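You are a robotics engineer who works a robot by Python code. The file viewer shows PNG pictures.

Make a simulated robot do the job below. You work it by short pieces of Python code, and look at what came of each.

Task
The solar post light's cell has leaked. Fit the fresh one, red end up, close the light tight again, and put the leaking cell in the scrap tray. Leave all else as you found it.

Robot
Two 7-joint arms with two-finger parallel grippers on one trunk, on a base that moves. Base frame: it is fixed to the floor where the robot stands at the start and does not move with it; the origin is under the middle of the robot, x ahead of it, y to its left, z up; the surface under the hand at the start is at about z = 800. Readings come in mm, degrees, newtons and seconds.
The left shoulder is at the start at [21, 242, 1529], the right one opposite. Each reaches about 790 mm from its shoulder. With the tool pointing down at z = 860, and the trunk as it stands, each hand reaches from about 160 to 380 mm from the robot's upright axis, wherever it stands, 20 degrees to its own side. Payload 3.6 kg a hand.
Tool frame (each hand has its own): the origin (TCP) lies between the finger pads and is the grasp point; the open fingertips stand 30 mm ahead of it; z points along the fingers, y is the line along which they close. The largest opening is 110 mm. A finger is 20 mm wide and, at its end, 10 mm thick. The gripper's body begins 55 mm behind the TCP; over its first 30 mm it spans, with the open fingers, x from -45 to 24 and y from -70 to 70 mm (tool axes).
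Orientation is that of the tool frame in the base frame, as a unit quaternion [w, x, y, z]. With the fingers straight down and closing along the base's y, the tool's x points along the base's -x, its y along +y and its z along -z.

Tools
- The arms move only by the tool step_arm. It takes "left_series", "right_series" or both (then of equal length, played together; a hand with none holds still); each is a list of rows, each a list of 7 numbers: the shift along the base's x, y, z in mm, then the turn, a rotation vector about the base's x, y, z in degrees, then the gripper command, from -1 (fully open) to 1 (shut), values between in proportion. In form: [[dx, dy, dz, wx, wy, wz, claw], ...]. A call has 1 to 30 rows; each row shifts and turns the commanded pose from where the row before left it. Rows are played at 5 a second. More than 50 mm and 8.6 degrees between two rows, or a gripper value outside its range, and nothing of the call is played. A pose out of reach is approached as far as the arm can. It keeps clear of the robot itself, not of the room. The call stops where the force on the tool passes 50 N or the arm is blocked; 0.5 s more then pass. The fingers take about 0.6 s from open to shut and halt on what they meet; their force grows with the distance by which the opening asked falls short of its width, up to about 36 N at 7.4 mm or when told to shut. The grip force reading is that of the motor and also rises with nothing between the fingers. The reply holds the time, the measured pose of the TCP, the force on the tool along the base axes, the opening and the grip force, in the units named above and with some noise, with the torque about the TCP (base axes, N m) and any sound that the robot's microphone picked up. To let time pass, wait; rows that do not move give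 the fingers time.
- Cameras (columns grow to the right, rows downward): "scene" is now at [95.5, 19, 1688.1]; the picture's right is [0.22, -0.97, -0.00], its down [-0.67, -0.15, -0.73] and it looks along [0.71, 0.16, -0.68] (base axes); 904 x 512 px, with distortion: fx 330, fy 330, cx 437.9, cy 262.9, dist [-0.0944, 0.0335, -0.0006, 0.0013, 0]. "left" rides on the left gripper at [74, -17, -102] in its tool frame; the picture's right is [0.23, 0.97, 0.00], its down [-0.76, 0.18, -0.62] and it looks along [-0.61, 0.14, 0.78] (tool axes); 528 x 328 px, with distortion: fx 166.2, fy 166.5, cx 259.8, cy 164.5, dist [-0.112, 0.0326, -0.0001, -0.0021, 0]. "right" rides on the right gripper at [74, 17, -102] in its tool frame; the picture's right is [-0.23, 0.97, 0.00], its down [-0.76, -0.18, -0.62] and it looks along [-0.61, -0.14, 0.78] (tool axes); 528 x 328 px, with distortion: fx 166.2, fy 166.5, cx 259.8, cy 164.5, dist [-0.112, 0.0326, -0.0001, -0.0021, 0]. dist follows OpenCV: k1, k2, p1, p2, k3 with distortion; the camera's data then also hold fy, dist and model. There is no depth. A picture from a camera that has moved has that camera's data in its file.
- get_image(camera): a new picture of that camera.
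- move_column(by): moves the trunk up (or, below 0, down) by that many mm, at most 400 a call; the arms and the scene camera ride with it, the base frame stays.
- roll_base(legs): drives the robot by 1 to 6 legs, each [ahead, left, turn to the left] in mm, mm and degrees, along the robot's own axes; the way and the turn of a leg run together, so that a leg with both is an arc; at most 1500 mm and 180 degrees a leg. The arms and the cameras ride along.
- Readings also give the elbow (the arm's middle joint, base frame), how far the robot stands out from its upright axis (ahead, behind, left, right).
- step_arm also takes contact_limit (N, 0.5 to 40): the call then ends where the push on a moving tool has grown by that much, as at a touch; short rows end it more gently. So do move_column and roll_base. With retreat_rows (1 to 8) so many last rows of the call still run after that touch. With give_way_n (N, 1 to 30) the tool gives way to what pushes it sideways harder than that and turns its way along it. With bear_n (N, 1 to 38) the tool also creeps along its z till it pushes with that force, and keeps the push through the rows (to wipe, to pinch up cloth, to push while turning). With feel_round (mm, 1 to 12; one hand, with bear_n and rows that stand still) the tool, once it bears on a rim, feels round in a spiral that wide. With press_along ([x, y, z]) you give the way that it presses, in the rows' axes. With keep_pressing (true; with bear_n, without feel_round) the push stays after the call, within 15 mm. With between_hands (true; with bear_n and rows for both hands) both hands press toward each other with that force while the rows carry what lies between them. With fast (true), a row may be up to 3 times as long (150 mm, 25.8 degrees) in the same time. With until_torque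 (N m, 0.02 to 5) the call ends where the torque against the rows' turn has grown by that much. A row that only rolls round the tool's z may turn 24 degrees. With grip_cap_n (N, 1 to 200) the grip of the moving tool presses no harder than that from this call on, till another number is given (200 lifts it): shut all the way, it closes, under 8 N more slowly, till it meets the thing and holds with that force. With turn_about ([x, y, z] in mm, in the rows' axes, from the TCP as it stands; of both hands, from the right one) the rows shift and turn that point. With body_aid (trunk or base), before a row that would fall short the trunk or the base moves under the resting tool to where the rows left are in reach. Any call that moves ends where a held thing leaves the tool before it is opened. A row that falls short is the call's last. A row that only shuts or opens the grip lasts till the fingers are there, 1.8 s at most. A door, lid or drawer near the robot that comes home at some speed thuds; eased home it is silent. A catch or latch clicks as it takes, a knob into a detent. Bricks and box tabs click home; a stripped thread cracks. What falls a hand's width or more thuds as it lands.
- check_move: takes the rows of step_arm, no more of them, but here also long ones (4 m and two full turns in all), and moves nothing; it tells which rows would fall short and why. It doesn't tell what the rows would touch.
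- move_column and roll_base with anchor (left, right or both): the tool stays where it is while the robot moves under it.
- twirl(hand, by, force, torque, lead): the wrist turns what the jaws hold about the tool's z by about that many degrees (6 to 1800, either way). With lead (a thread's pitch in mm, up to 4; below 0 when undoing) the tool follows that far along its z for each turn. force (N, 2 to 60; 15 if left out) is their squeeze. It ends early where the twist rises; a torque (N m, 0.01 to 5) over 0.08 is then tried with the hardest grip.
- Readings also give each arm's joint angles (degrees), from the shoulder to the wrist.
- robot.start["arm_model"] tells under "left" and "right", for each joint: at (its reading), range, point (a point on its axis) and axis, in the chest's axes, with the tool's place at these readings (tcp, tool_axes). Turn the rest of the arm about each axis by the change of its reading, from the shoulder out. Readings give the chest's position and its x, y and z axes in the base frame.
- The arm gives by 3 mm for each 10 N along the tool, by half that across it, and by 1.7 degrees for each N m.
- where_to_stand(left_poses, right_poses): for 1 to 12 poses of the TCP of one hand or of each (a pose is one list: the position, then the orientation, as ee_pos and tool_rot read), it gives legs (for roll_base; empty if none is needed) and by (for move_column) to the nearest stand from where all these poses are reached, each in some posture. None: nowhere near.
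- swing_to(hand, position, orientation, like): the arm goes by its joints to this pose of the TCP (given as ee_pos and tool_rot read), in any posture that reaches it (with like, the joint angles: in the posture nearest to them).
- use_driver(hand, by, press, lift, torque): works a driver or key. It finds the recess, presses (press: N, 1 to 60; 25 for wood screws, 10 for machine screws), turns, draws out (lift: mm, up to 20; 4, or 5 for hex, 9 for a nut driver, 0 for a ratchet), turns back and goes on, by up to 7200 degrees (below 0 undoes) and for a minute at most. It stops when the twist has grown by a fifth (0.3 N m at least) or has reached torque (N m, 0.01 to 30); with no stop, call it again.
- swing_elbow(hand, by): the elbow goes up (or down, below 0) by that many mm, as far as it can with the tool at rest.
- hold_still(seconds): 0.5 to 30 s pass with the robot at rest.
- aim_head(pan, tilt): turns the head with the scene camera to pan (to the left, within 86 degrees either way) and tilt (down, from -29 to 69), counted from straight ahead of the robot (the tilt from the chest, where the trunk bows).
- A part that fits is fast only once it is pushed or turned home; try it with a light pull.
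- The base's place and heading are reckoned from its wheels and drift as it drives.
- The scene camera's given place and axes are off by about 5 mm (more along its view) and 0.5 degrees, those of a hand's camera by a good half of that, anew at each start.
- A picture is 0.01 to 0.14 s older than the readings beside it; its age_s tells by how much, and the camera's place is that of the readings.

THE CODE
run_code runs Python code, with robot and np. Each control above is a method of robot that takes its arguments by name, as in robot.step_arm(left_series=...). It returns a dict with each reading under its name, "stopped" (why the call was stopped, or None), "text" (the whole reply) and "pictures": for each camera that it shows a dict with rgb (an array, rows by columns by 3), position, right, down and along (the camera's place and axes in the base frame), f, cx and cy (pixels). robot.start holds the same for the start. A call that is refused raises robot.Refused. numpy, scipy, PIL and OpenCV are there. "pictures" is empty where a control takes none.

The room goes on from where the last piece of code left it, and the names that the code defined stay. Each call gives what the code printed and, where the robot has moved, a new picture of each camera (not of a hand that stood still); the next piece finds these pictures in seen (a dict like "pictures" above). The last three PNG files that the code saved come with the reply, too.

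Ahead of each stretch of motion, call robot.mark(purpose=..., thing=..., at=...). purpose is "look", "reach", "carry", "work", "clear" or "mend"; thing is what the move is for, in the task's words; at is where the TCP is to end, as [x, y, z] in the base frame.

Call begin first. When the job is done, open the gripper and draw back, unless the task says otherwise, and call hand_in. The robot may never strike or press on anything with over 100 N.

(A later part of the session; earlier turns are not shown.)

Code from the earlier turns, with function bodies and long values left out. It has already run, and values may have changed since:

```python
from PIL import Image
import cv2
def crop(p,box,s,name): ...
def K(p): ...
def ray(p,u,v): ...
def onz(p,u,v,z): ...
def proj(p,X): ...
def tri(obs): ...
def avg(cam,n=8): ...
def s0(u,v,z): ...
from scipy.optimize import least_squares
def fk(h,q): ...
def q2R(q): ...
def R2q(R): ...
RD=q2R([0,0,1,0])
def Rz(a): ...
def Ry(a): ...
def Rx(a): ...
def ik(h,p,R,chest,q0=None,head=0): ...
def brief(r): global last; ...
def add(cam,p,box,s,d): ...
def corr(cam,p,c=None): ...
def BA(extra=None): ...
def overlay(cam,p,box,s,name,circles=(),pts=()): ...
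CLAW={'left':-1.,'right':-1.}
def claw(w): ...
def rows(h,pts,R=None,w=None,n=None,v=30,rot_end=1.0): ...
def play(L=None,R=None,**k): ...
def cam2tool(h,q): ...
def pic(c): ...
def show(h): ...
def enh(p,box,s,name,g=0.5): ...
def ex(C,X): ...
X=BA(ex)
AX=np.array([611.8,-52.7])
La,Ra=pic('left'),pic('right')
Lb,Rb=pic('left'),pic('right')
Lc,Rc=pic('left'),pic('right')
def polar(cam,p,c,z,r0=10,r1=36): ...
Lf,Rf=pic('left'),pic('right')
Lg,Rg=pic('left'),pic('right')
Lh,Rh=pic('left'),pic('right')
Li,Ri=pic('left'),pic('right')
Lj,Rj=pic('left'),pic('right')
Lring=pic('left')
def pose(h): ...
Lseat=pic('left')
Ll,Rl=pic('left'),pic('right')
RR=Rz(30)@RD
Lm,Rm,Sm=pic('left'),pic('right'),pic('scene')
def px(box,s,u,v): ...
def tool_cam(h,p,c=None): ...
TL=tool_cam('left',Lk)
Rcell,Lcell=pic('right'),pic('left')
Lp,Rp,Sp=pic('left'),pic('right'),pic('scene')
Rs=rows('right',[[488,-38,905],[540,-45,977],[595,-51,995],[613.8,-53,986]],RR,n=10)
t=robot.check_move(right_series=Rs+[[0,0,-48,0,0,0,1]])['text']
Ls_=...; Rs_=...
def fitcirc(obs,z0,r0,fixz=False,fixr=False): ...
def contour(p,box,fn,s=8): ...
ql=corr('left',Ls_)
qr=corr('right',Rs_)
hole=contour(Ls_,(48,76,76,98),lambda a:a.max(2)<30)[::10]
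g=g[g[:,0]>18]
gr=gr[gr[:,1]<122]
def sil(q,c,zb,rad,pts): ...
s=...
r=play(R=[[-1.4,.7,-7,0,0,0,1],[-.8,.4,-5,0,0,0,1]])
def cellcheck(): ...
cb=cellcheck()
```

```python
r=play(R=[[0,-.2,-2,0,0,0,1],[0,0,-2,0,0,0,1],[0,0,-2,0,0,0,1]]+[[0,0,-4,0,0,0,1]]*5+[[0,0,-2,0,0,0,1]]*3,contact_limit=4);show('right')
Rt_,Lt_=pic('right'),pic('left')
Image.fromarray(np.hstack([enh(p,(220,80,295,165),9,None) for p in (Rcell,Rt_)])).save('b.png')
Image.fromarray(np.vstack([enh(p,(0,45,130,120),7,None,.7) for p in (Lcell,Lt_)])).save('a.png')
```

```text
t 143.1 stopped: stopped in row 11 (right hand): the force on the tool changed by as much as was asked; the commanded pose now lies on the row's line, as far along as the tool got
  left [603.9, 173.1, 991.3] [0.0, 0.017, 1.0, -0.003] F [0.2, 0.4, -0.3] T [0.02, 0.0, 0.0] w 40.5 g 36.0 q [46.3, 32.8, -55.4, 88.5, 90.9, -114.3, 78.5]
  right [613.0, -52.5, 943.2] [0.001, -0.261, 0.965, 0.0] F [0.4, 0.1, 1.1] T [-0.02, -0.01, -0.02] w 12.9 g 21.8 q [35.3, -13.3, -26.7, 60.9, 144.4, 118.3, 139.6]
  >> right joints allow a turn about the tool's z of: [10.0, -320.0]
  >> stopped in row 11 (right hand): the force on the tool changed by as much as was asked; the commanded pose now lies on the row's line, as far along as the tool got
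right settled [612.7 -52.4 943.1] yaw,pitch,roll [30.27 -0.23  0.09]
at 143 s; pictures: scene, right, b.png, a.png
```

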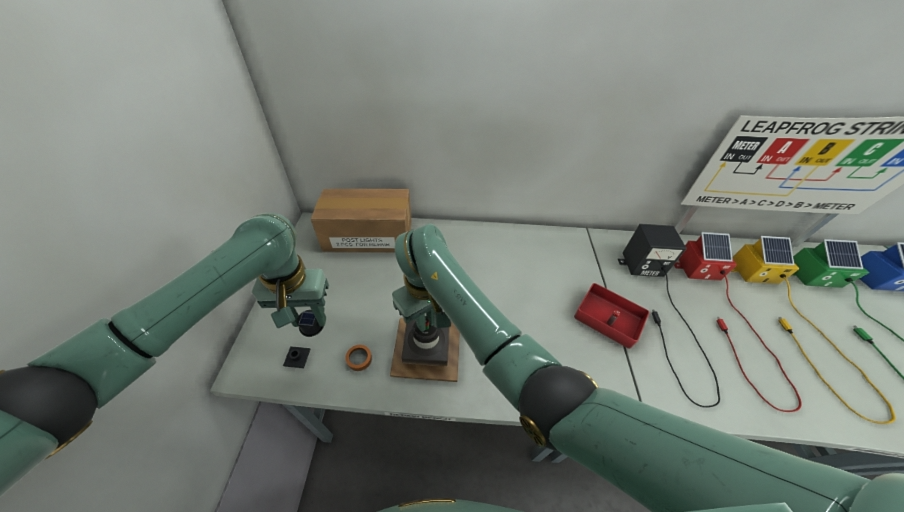

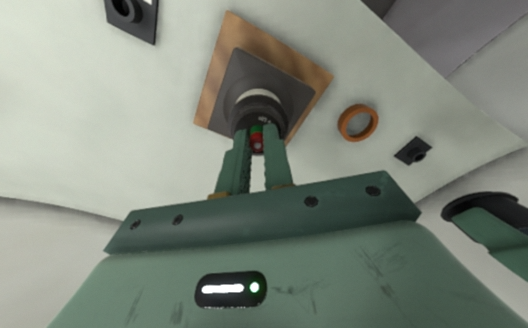

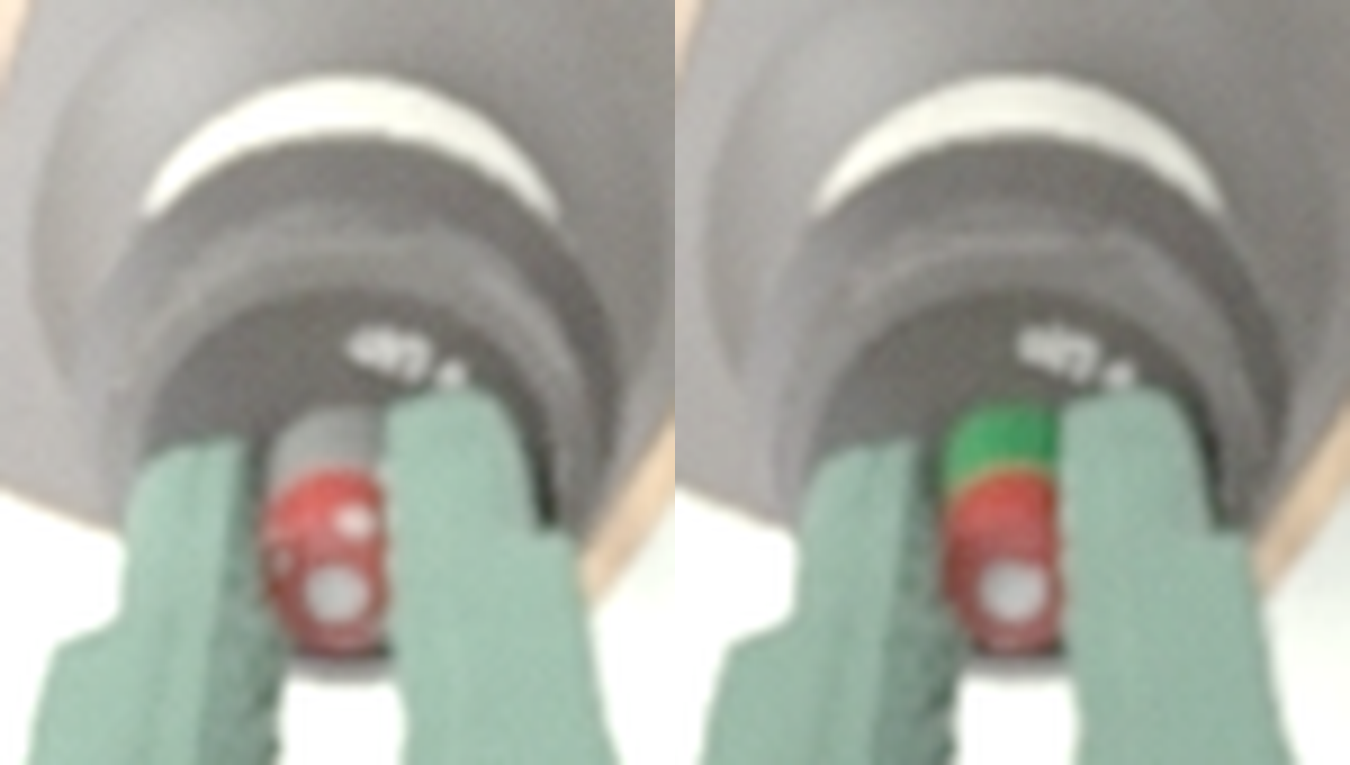

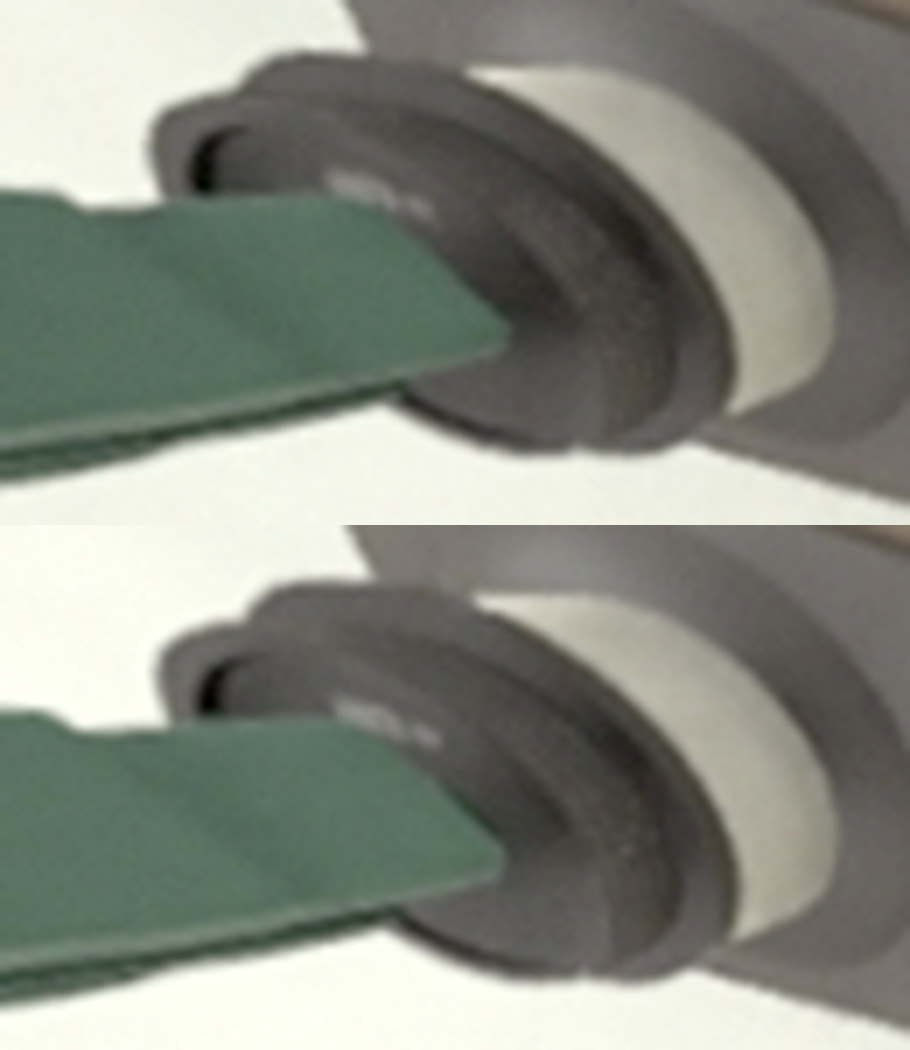

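```python
robot.mark(purpose="clear",thing="fresh cell",at=[604,-280,1000])
p,_=pose('right');CLAW['right']=claw(36)
Rs=[[0,0,0,0,0,0,claw(36)]]+rows('right',[[p[0],p[1],975],[611,-100,996],[604,-280,1000]],RD,n=11)
r=play(R=Rs);show('right')
Lu,Ru=pic('left'),pic('right')
Image.fromarray(np.vstack([enh(p,(0,45,130,120),7,None,.7) for p in (Lm,Lu)])).save('c.png')
robot.mark(purpose="carry",thing="the light's solar top",at=[613.8,-52.7,949])
r=play(L=rows('left',[613.8,-52.7,988],Rz(-2)@RD,n=8));show('left')
Lv,Rv=pic('left'),pic('right')
enh(Rv,(340,0,528,120),6,'b.png',.7)
overlay('left',Lv,(170,0,350,195),5,'a.png',[],[X[k] for k in X if k[0]!='p'])
```

```text
t 146.1 stopped: None
  left [603.9, 172.9, 991.3] [0.0, 0.017, 1.0, -0.003] F [-0.5, 0.8, 0.3] T [0.0, -0.01, 0.0] w 40.5 g 36.1 q [46.3, 32.8, -55.4, 88.4, 90.8, -114.3, 78.5]
  right [604.1, -281.0, 999.1] [0.0, 0.0, 1.0, -0.001] F [0.9, 0.1, 0.1] T [0.01, 0.0, 0.01] w 36.0 g 0.1 q [28.8, 14.4, -15.9, 89.9, 142.6, 146.1, 137.9]
  >> right joints allow a turn about the tool's z of: [60.0, -320.0]
right settled [ 603.7 -281.   999.5] yaw,pitch,roll [-0.17  0.13 -0.09]
t 148.2 stopped: None
  left [614.7, -52.0, 989.0] [0.0, 0.017, 1.0, -0.003] F [-0.4, -0.2, 0.8] T [0.03, 0.0, 0.0] w 40.5 g 36.2 q [55.1, -1.2, -64.6, 62.2, 82.6, -111.9, 88.6]
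  right [604.3, -280.6, 999.1] [-0.001, 0.0, 1.0, -0.002] F [0.7, 0.0, -0.4] T [0.02, 0.02, -0.02] w 36.0 g 0.0 q [28.8, 14.4, -16.0, 89.9, 142.5, 146.1, 138.0]
  >> left joints allow a turn about the tool's z of: [260.0, -80.0]
left settled [614.9 -52.  989.7] yaw,pitch,roll [-1.84 -0.02 -0.34]
at 148 s; pictures: scene, right, left, c.png, b.png, a.png
```

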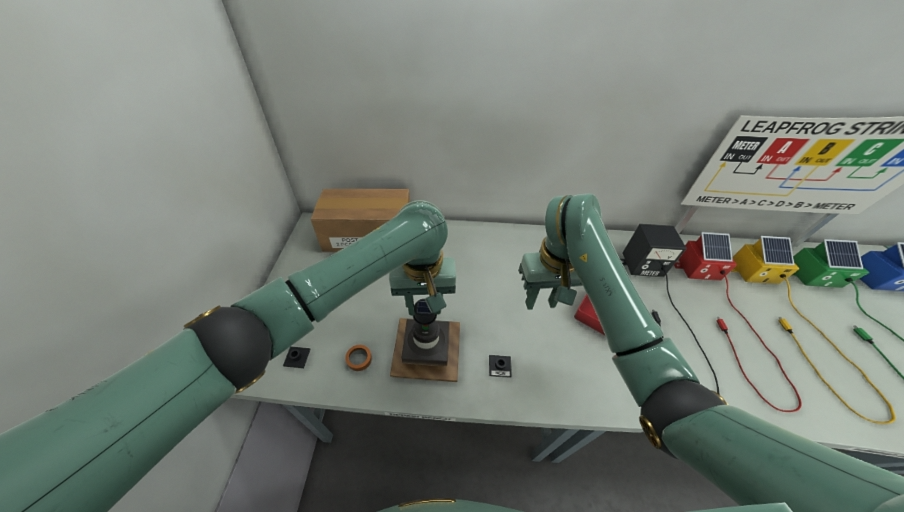

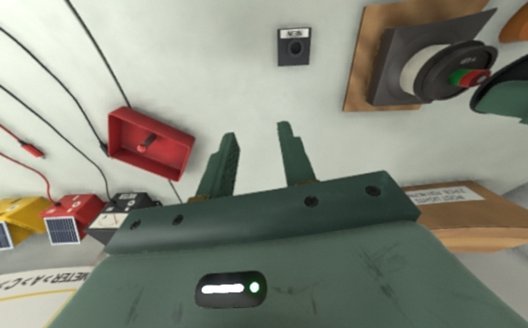

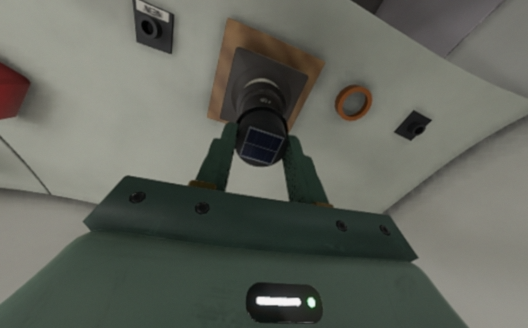

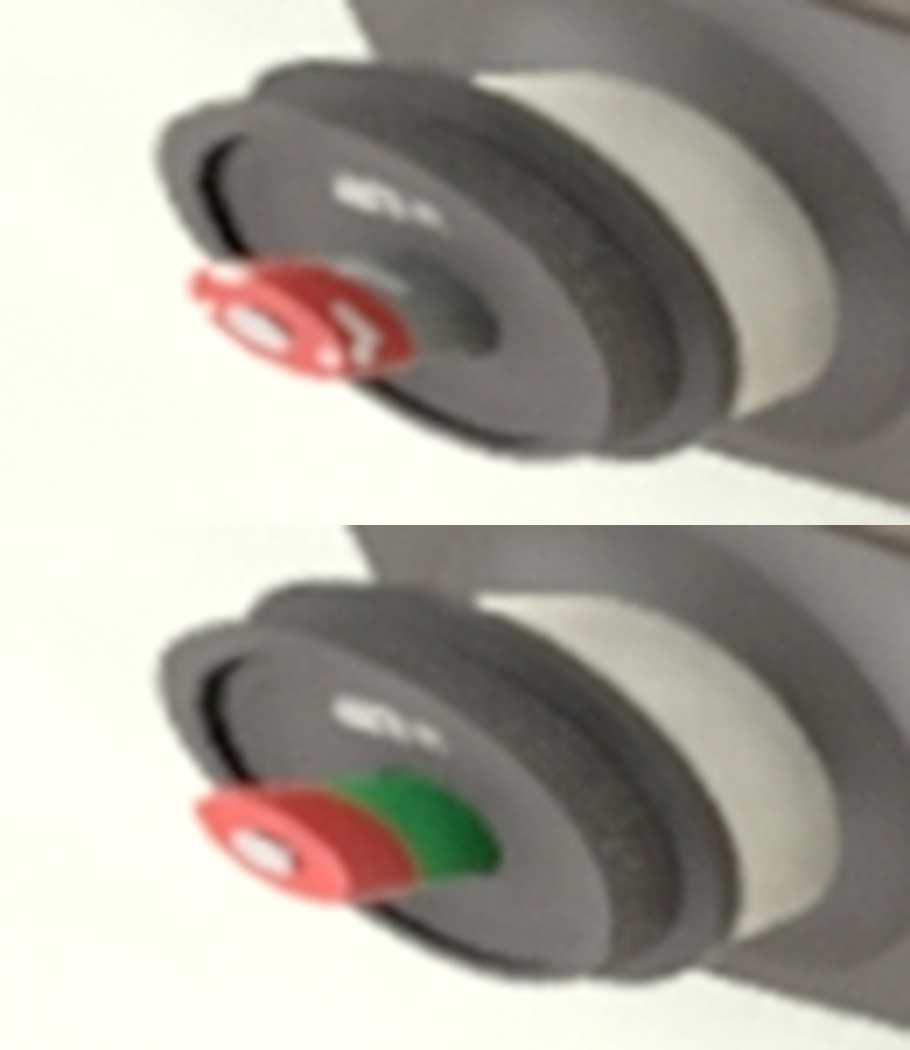

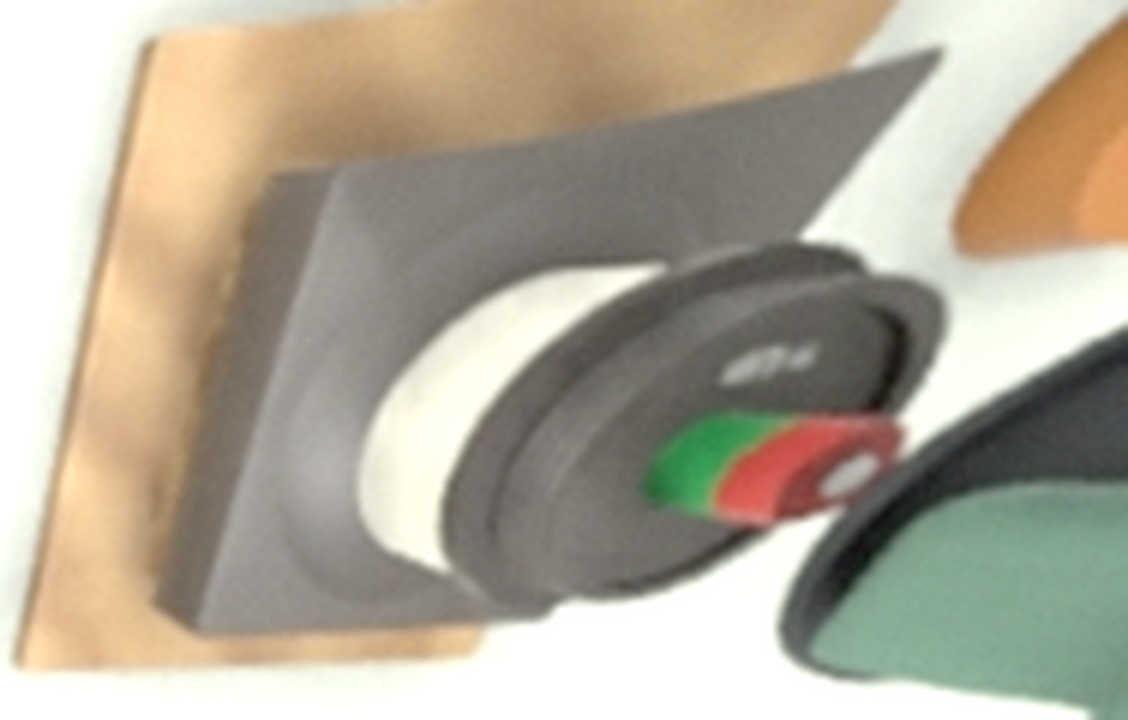

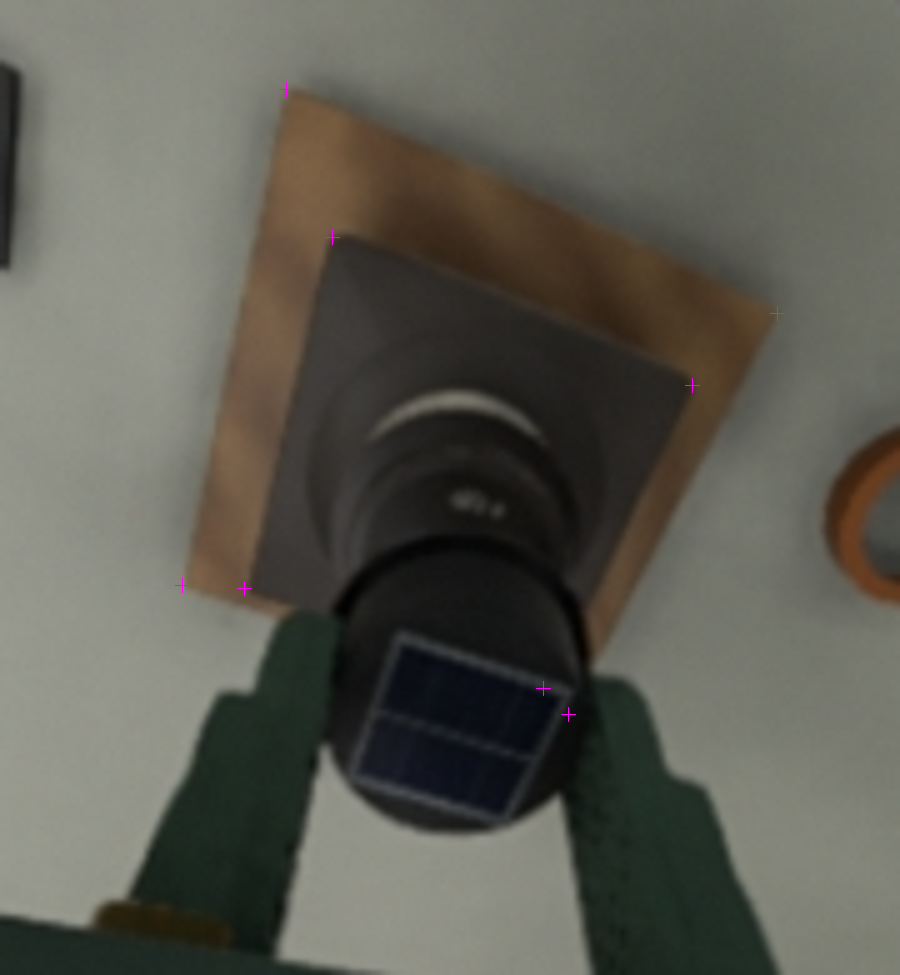

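```python
def arc(p):
    # both edges of the white crescent, sub-pixel, in the middle columns
    g=p['rgb'].astype(float).min(2);up=[];lo=[]
    col=g[70:112,260];v0=70+int(np.argmax(col))
    for u in range(247,275):
        c=g[v0-6:v0+11,u];k=int(np.argmax(c));h=(c[k]+c.min())/2
        i=k
        while i>0 and c[i]>h:i-=1
        j=k
        while j<len(c)-1 and c[j]>h:j+=1
        up.append((u,v0-6+i+(h-c[i])/(c[i+1]-c[i])));lo.append((u,v0-6+j-(h-c[j])/(c[j-1]-c[j])))
    return np.array(up),np.array(lo)
def axis_off(p,ztcp,ref=np.array([0,0,42.])):
    # light's axis minus a tool point, in base axes
    q=corr('left',p);t,Rt=cam2tool('left',p);q['position']=q['position']+[0,0,ztcp-t[2]]
    up,lo=arc(p);out=[]
    for e,z,rad in((up,866,27.5),(lo,890,29)):
        W=np.array([onz(q,u,v,z)[:2] for u,v in e])
        s=least_squares(lambda x:np.linalg.norm(W-x,axis=1)-rad,AX,loss='soft_l1');out.append(s.x-(t+Rt@ref)[:2])
    d=np.mean(out,0);return d,(Rt.T@np.r_[d,0])[:2],Rt
for nm,P_,z in [('La',La,951.4),('Lb',Lb,951.4),('Lc',Lc,951),('Lseat',Lseat,949.5),('Ll',Ll,995.6),('Lv',Lv,989.7),('Lf',Lf,930.4),('Lg',Lg,929.5),('Lh',Lh,931.4),('Li',Li,941.5),('Lj',Lj,982.3)]:
    d,dt,_=axis_off(P_,z);print(nm,d.round(2),'tool',dt.round(2))
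```

```text
La [ 1.46 -0.37] tool [ 1.5  -0.11]
Lb [ 1.37 -0.56] tool [1.48 0.08]
code49:12: RuntimeWarning: divide by zero encountered in scalar divide
  up.append((u,v0-6+i+(h-c[i])/(c[i+1]-c[i])));lo.append((u,v0-6+j-(h-c[j])/(c[j-1]-c[j])))
Traceback (most recent call last):
  File "code49", line 23, in <module>
    d,dt,_=axis_off(P_,z);print(nm,d.round(2),'tool',dt.round(2))
           ~~~~~~~~^^^^^^
  File "code49", line 20, in axis_off
    s=least_squares(lambda x:np.linalg.norm(W-x,axis=1)-rad,AX,loss='soft_l1');out.append(s.x-(t+Rt@ref)[:2])
ValueError: Residuals are not finite in the initial point.
at 148 s; pictures: none, as the robot has not moved
```

```python
def arc(p,v0):
    g=p['rgb'].astype(float).min(2);up=[];lo=[]
    v0=v0-4+int(np.argmax(g[v0-4:v0+8,260]))
    for u in range(249,273):
        c=g[v0-7:v0+12,u];k=4+int(np.argmax(c[4:14]));h=(c[k]+c.min())/2
        i=k
        while i>0 and c[i]>h:i-=1
        j=k
        while j<len(c)-1 and c[j]>h:j+=1
        if c[i]>h or c[j]>h: continue
        up.append((u,v0-7+i+(h-c[i])/(c[i+1]-c[i])));lo.append((u,v0-7+j-(h-c[j])/(c[j-1]-c[j])))
    return np.array(up),np.array(lo)
def axis_off(p,ztcp,ref=np.array([0,0,42.])):
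    q=corr('left',p);t,Rt=cam2tool('left',p);q['position']=q['position']+[0,0,ztcp-t[2]]
    v0=int(round(proj(TL,[28,-7,ztcp-866])[0,1]))
    up,lo=arc(p,v0);out=[]
    for e,z,rad in((up,866,27.5),(lo,890,29)):
        W=np.array([onz(q,u,v,z)[:2] for u,v in e])
        s=least_squares(lambda x:np.linalg.norm(W-x,axis=1)-rad,AX,loss='soft_l1');out.append(s.x-(t+Rt@ref)[:2])
    d=np.mean(out,0);return d,(Rt.T@np.r_[d,0])[:2],Rt
for nm,P_,z in [('La',La,951.4),('Lb',Lb,951.4),('Lc',Lc,951),('Lseat',Lseat,949.5),('Ll',Ll,995.6),('Lv',Lv,989.7),('Lf',Lf,930.4),('Lg',Lg,929.5),('Lh',Lh,931.4),('Li',Li,941.5),('Lj',Lj,982.3)]:
    try:
        d,dt,_=axis_off(P_,z);print(nm,d.round(2),'tool',dt.round(2))
    except Exception as e: print(nm,e)
```

```text
La [ 1.47 -0.37] tool [ 1.52 -0.12]
Lb [ 1.39 -0.6 ] tool [1.51 0.12]
Lc [1.83 0.04] tool [1.8  0.31]
Lseat [-3.69 -1.13] tool [3.69 1.12]
Ll [-3.58 -0.14] tool [3.05 1.89]
Lv [-4.95  0.24] tool [4.96 0.08]
Lf [ 2.32 -1.29] tool [2.02 1.72]
Lg [ 2.47 -0.87] tool [1.8  1.91]
Lh [-0.43 -1.07] tool [1.15 0.1 ]
Li [-2.37 -1.19] tool [2.63 0.33]
Lj [-1.53 -1.55] tool [ 2.14 -0.44]
at 148 s; pictures: none, as the robot has not moved
```

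```python
r=play(L=[[-.7,-.5,-6,0.1,0,0,1],[-.6,-.5,-8,0.1,0,0,1],[0,0,-9,0,0,0,1],[0,0,-6,0,0,0,1],[0,0,-3,0,0,0,1]],contact_limit=4);show('left')
Lw,Rw=pic('left'),pic('right')
d,dt,Rt=axis_off(Lw,pose('left')[0][2]);fix=(Rt@np.r_[dt-[3.69,1.12],0])[:2];print(dt,fix)
enh(Rw,(390,20,528,120),8,'b.png',.6)
Image.fromarray(np.hstack([enh(p,(215,70,305,185),7,None) for p in (Lseat,Lw)])).save('a.png')
```

```text
t 150.0 stopped: None
  left [615.1, -51.7, 955.5] [0.0, 0.016, 1.0, 0.002] F [0.2, 0.9, 0.1] T [0.0, -0.01, -0.02] w 40.5 g 35.8 q [53.4, -3.0, -65.8, 56.4, 77.6, -105.3, 83.4]
  right [604.4, -280.6, 999.0] [-0.001, 0.0, 1.0, -0.001] F [-0.9, -0.1, 0.1] T [0.0, 0.03, 0.04] w 36.0 g 0.0 q [28.8, 14.4, -16.0, 89.9, 142.5, 146.1, 138.0]
  >> left joints allow a turn about the tool's z of: [250.0, -90.0]
left settled [614.6 -52.7 956.3] yaw,pitch,roll [-1.86 -0.07  0.19]
[4.07126573 0.32680548] [-0.40681781 -0.78039136]
at 150 s; pictures: scene, left, b.png, a.png
```

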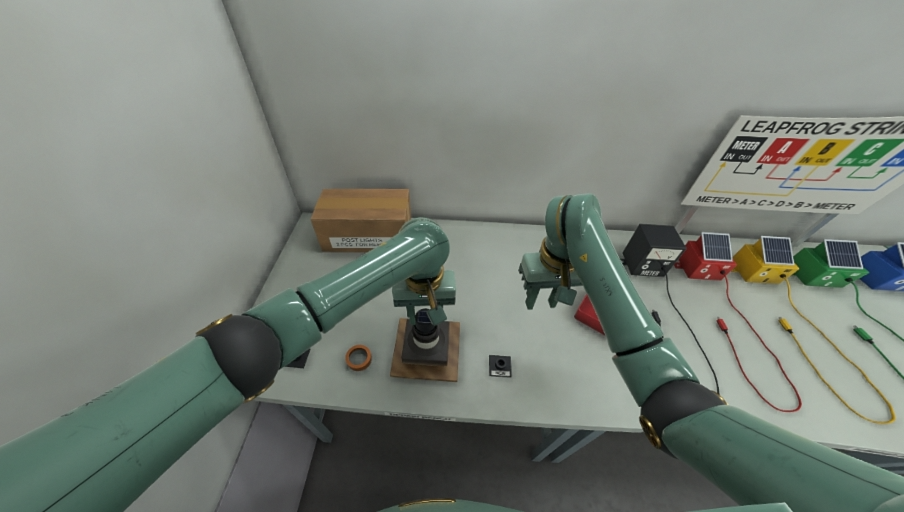

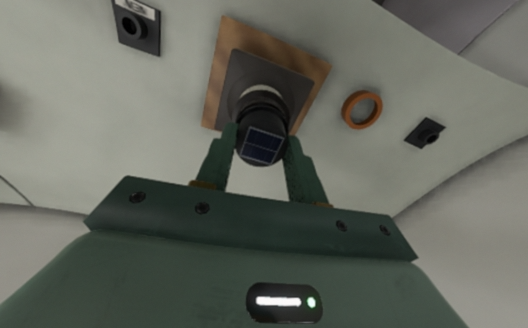

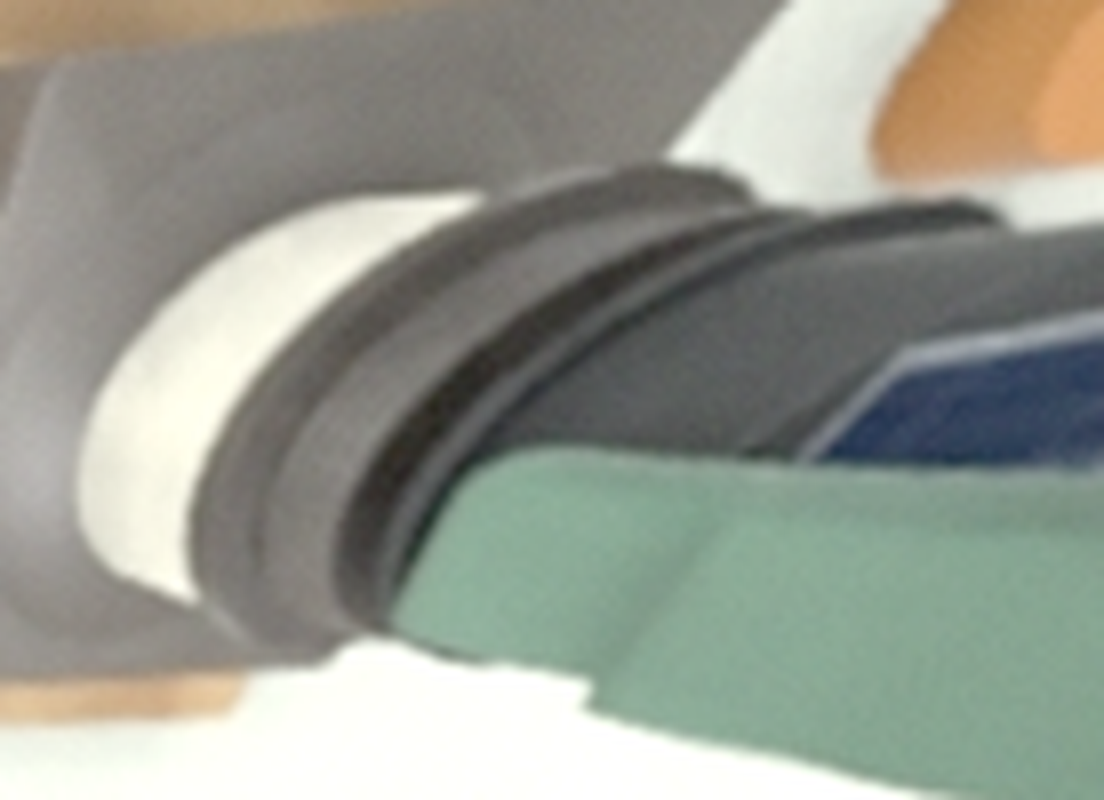

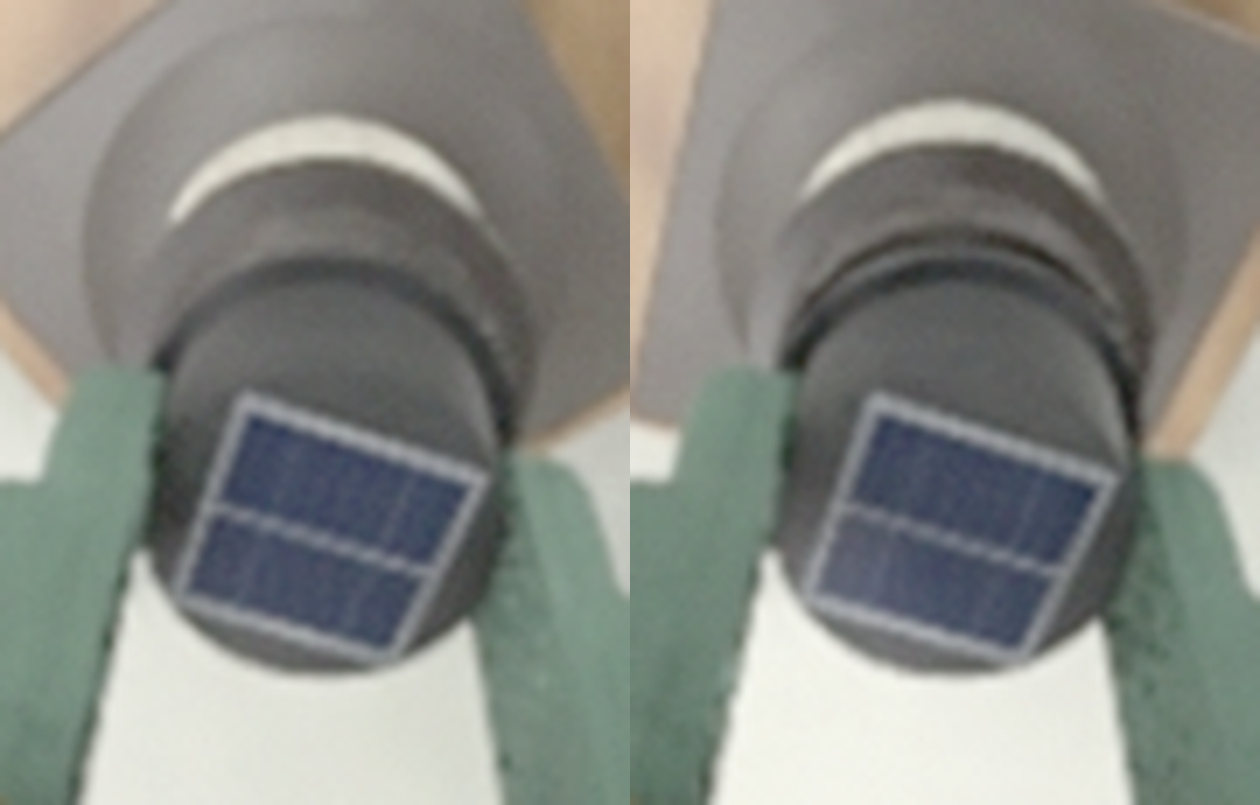

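```python
r=play(L=[[-.6,-.5,-1.5,0,0,0,1]]+[[0,0,-2,0,0,0,1]]*5,contact_limit=6);show('left')
Lx,Rx_=pic('left'),pic('right')
d,dt,Rt=axis_off(Lx,pose('left')[0][2]);print(dt)
enh(Rx_,(390,20,528,120),8,'b.png',.6)
Image.fromarray(np.hstack([enh(p,(215,70,305,185),7,None) for p in (Lseat,Lx)])).save('a.png')
```

```text
t 151.6 stopped: stopped in row 5 (left hand): the force on the tool changed by as much as was asked; the commanded pose now lies on the row's line, as far along as the tool got
  left [612.3, -53.4, 951.9] [0.001, 0.016, 1.0, 0.002] F [-0.1, 0.6, 1.6] T [0.0, -0.03, 0.02] w 40.5 g 35.3 q [52.9, -3.2, -66.0, 56.1, 76.9, -104.6, 83.2]
  right [604.2, -280.5, 999.1] [-0.001, 0.0, 1.0, -0.001] F [-0.1, 0.0, 0.0] T [-0.01, 0.0, 0.01] w 36.0 g 0.0 q [28.8, 14.4, -16.0, 89.9, 142.5, 146.1, 138.0]
  >> left joints allow a turn about the tool's z of: [250.0, -90.0]
  >> stopped in row 5 (left hand): the force on the tool changed by as much as was asked; the commanded pose now lies on the row's line, as far along as the tool got
left settled [612.6 -53.6 952.3] yaw,pitch,roll [-1.91 -0.12  0.13]
[1.88756013 2.02312559]
at 152 s; pictures: scene, left, b.png, a.png
```

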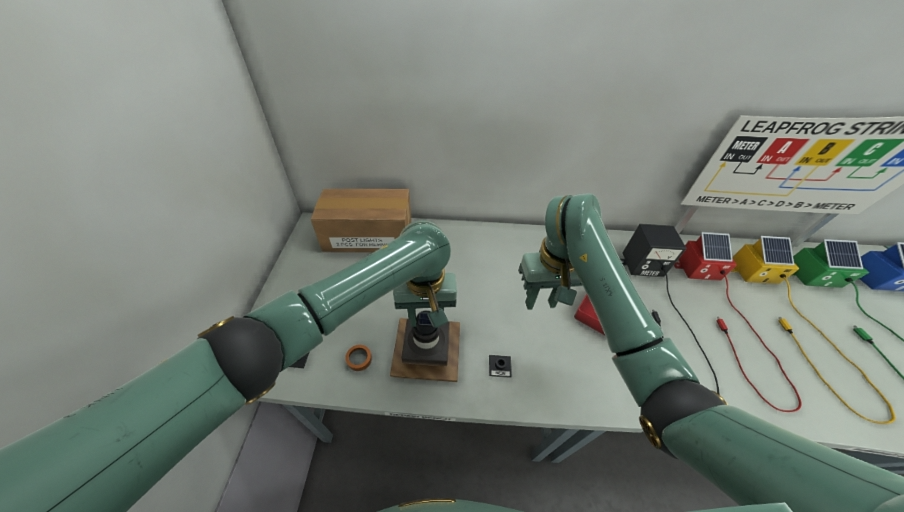

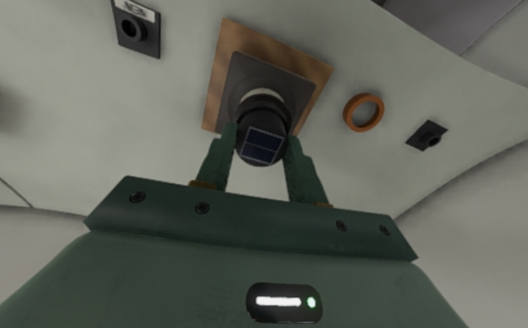

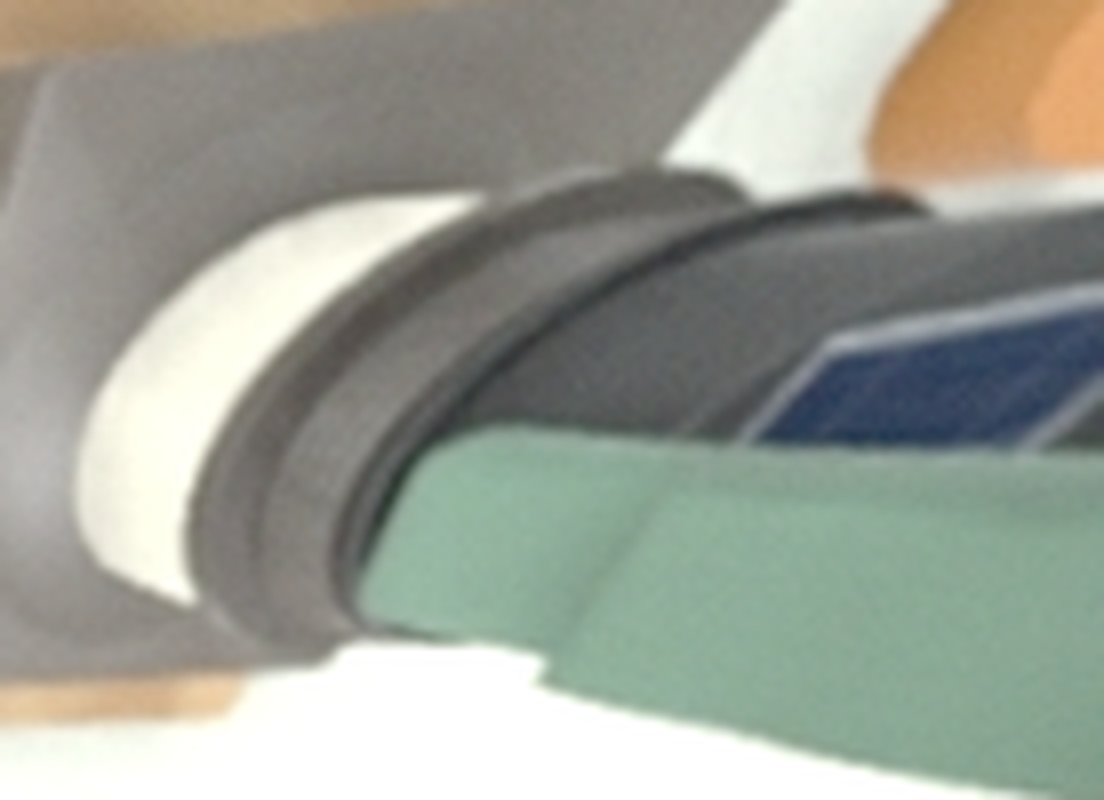

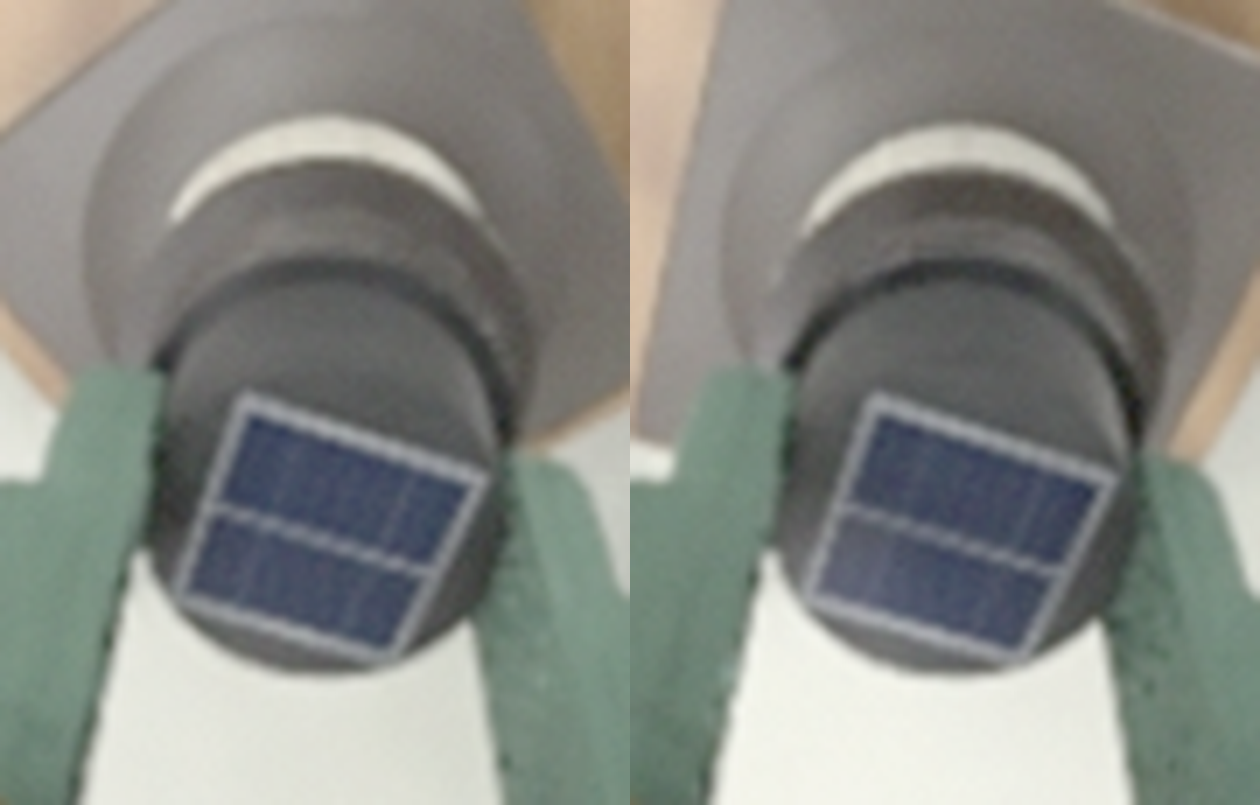

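```python
r=play(L=[[.5,.25,0,0,0,0,1]]*3+[[0,0,0,0,0,0,1]]*3,bear_n=3);show('left')
Lx,Rx_=pic('left'),pic('right')
d,dt,Rt=axis_off(Lx,pose('left')[0][2]);print(dt)
enh(Rx_,(390,20,528,120),8,'b.png',.6)
Image.fromarray(np.hstack([enh(p,(215,70,305,185),7,None) for p in (Lseat,Lx)])).save('a.png')
```

```text
t 152.9 stopped: None
  left [613.6, -50.8, 948.8] [0.0, 0.016, 1.0, 0.002] F [0.2, 0.5, -0.6] T [-0.01, -0.04, 0.0] w 40.5 g 36.2 q [53.0, -3.4, -66.0, 55.3, 76.7, -104.2, 82.5]
  right [604.3, -280.5, 999.0] [-0.001, 0.0, 1.0, -0.001] F [0.9, -0.2, -0.1] T [0.0, 0.02, -0.01] w 36.0 g 0.1 q [28.8, 14.4, -16.0, 89.9, 142.5, 146.1, 138.0]
  >> left joints allow a turn about the tool's z of: [250.0, -90.0]
left settled [613.8 -52.1 949.5] yaw,pitch,roll [-1.85 -0.04  0.23]
[3.47074717 0.80079837]
at 153 s; pictures: scene, b.png, a.png
```

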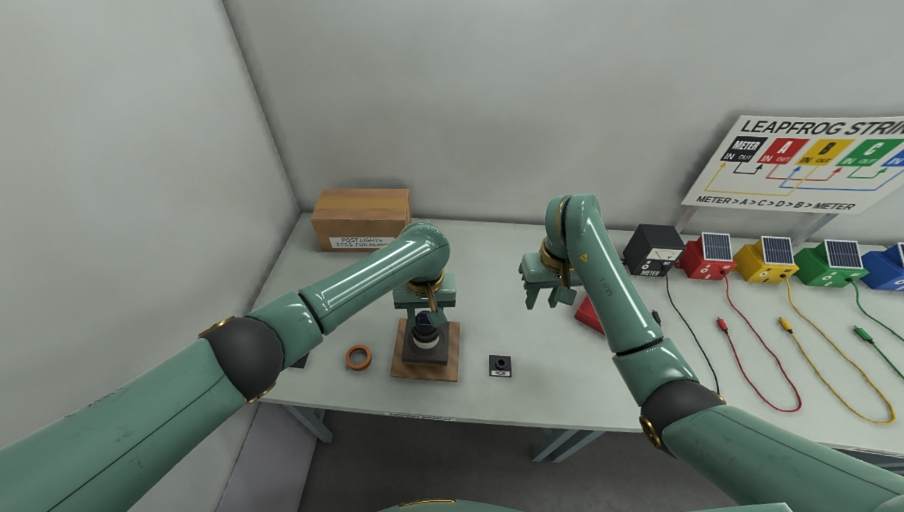

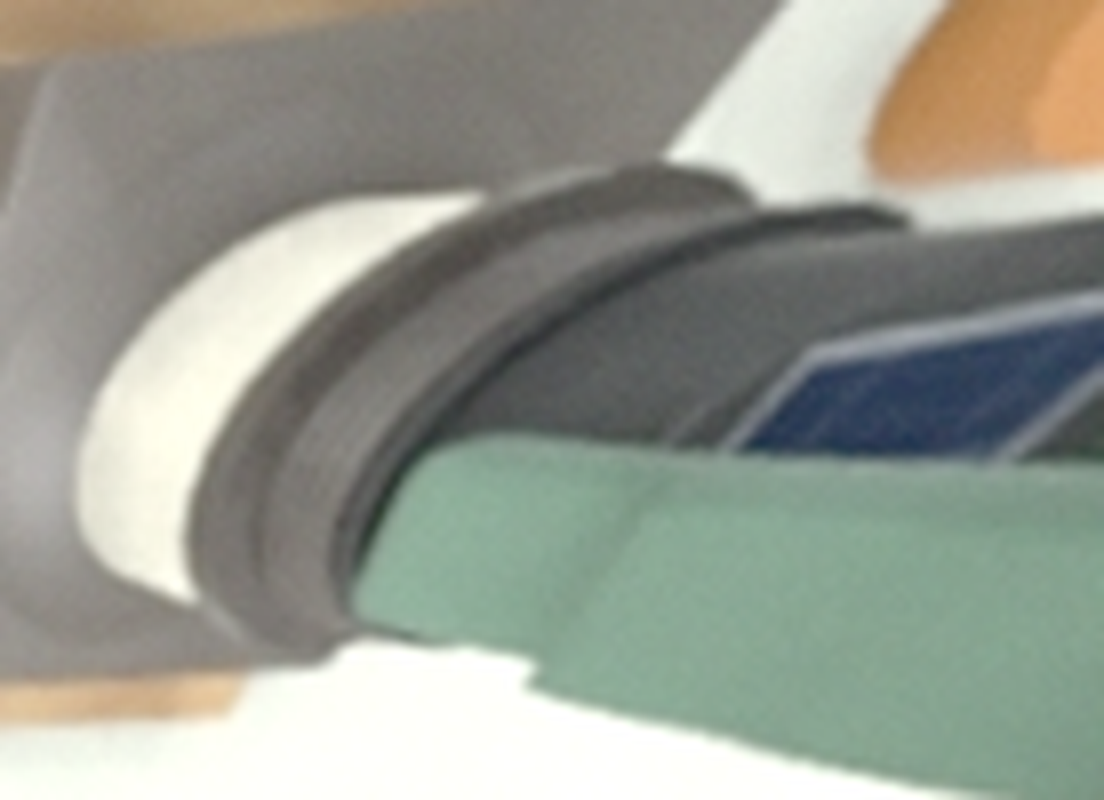

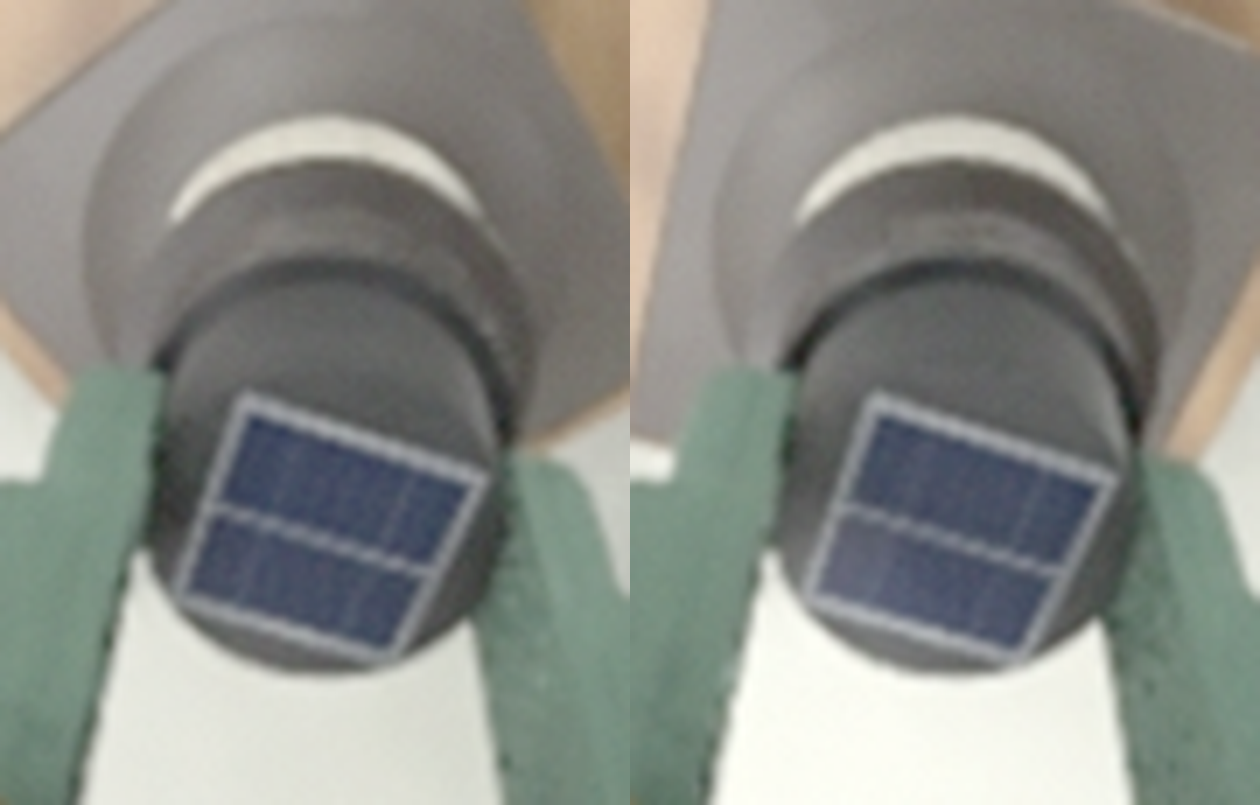

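```python
robot.mark(purpose="work",thing="the light's solar top",at=[613.8,-52,949])
r=play(L=[[0,0,0,0,0,0,1]]*3,bear_n=6);show('left');zz=pose('left')[0][2]
Ly=pic('left')
if 947<zz<950.6:
    robot.mark(purpose="reach",thing="the light's orange ring",at=[599,105.7,833.5])
    p,_=pose('left');CLAW['left']=claw(72)
    Ls=[[0,0,1.5,0,0,0,claw(72)]]+rows('left',[[p[0],p[1],977],[610,-10,988],[603,70,960],[599,104,900],[599,105.7,858]],Rz(34)@RD)
    r=play(L=Ls);show('left')
    Lz,Rz_=pic('left'),pic('right')
    enh(Rz_,(390,20,528,120),8,'b.png',.6)
    Image.fromarray(np.hstack([enh(p,(215,80,305,185),7,None,.9) for p in (Lring,Lz)])).save('a.png')
```

```text
t 153.8 stopped: None
  left [615.0, -51.4, 947.6] [0.0, 0.016, 1.0, 0.0] F [0.2, 1.3, 7.1] T [-0.07, 0.03, 0.02] w 40.5 g 36.4 q [52.9, -3.5, -65.9, 54.9, 76.4, -103.6, 82.0]
  right [604.3, -280.3, 999.0] [0.0, 0.0, 1.0, -0.002] F [0.3, 0.8, 1.0] T [-0.02, -0.02, -0.01] w 36.0 g 0.1 q [28.8, 14.4, -16.0, 89.9, 142.5, 146.1, 138.0]
  >> left joints allow a turn about the tool's z of: [250.0, -90.0]
left settled [614.6 -52.2 948.6] yaw,pitch,roll [-1.86 -0.11 -0.03]
t 156.7 stopped: None
  left [600.6, 105.3, 854.5] [-0.004, -0.289, 0.957, 0.002] F [0.3, 0.1, -0.7] T [0.02, -0.01, -0.02] w 71.4 g 0.1 q [40.4, 15.2, -59.3, 61.5, 68.6, -91.5, 99.2]
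  right [604.5, -280.4, 999.0] [0.0, 0.0, 1.0, -0.002] F [-0.2, 0.3, 0.0] T [0.01, 0.04, 0.01] w 36.0 g 0.1 q [28.8, 14.4, -16.0, 89.9, 142.5, 146.1, 138.0]
  >> left joints allow a turn about the tool's z of: [270.0, -90.0]
left settled [600.6 105.5 855.5] yaw,pitch,roll [33.49  0.42  0.07]
at 157 s; pictures: scene, left, b.png, a.png
```

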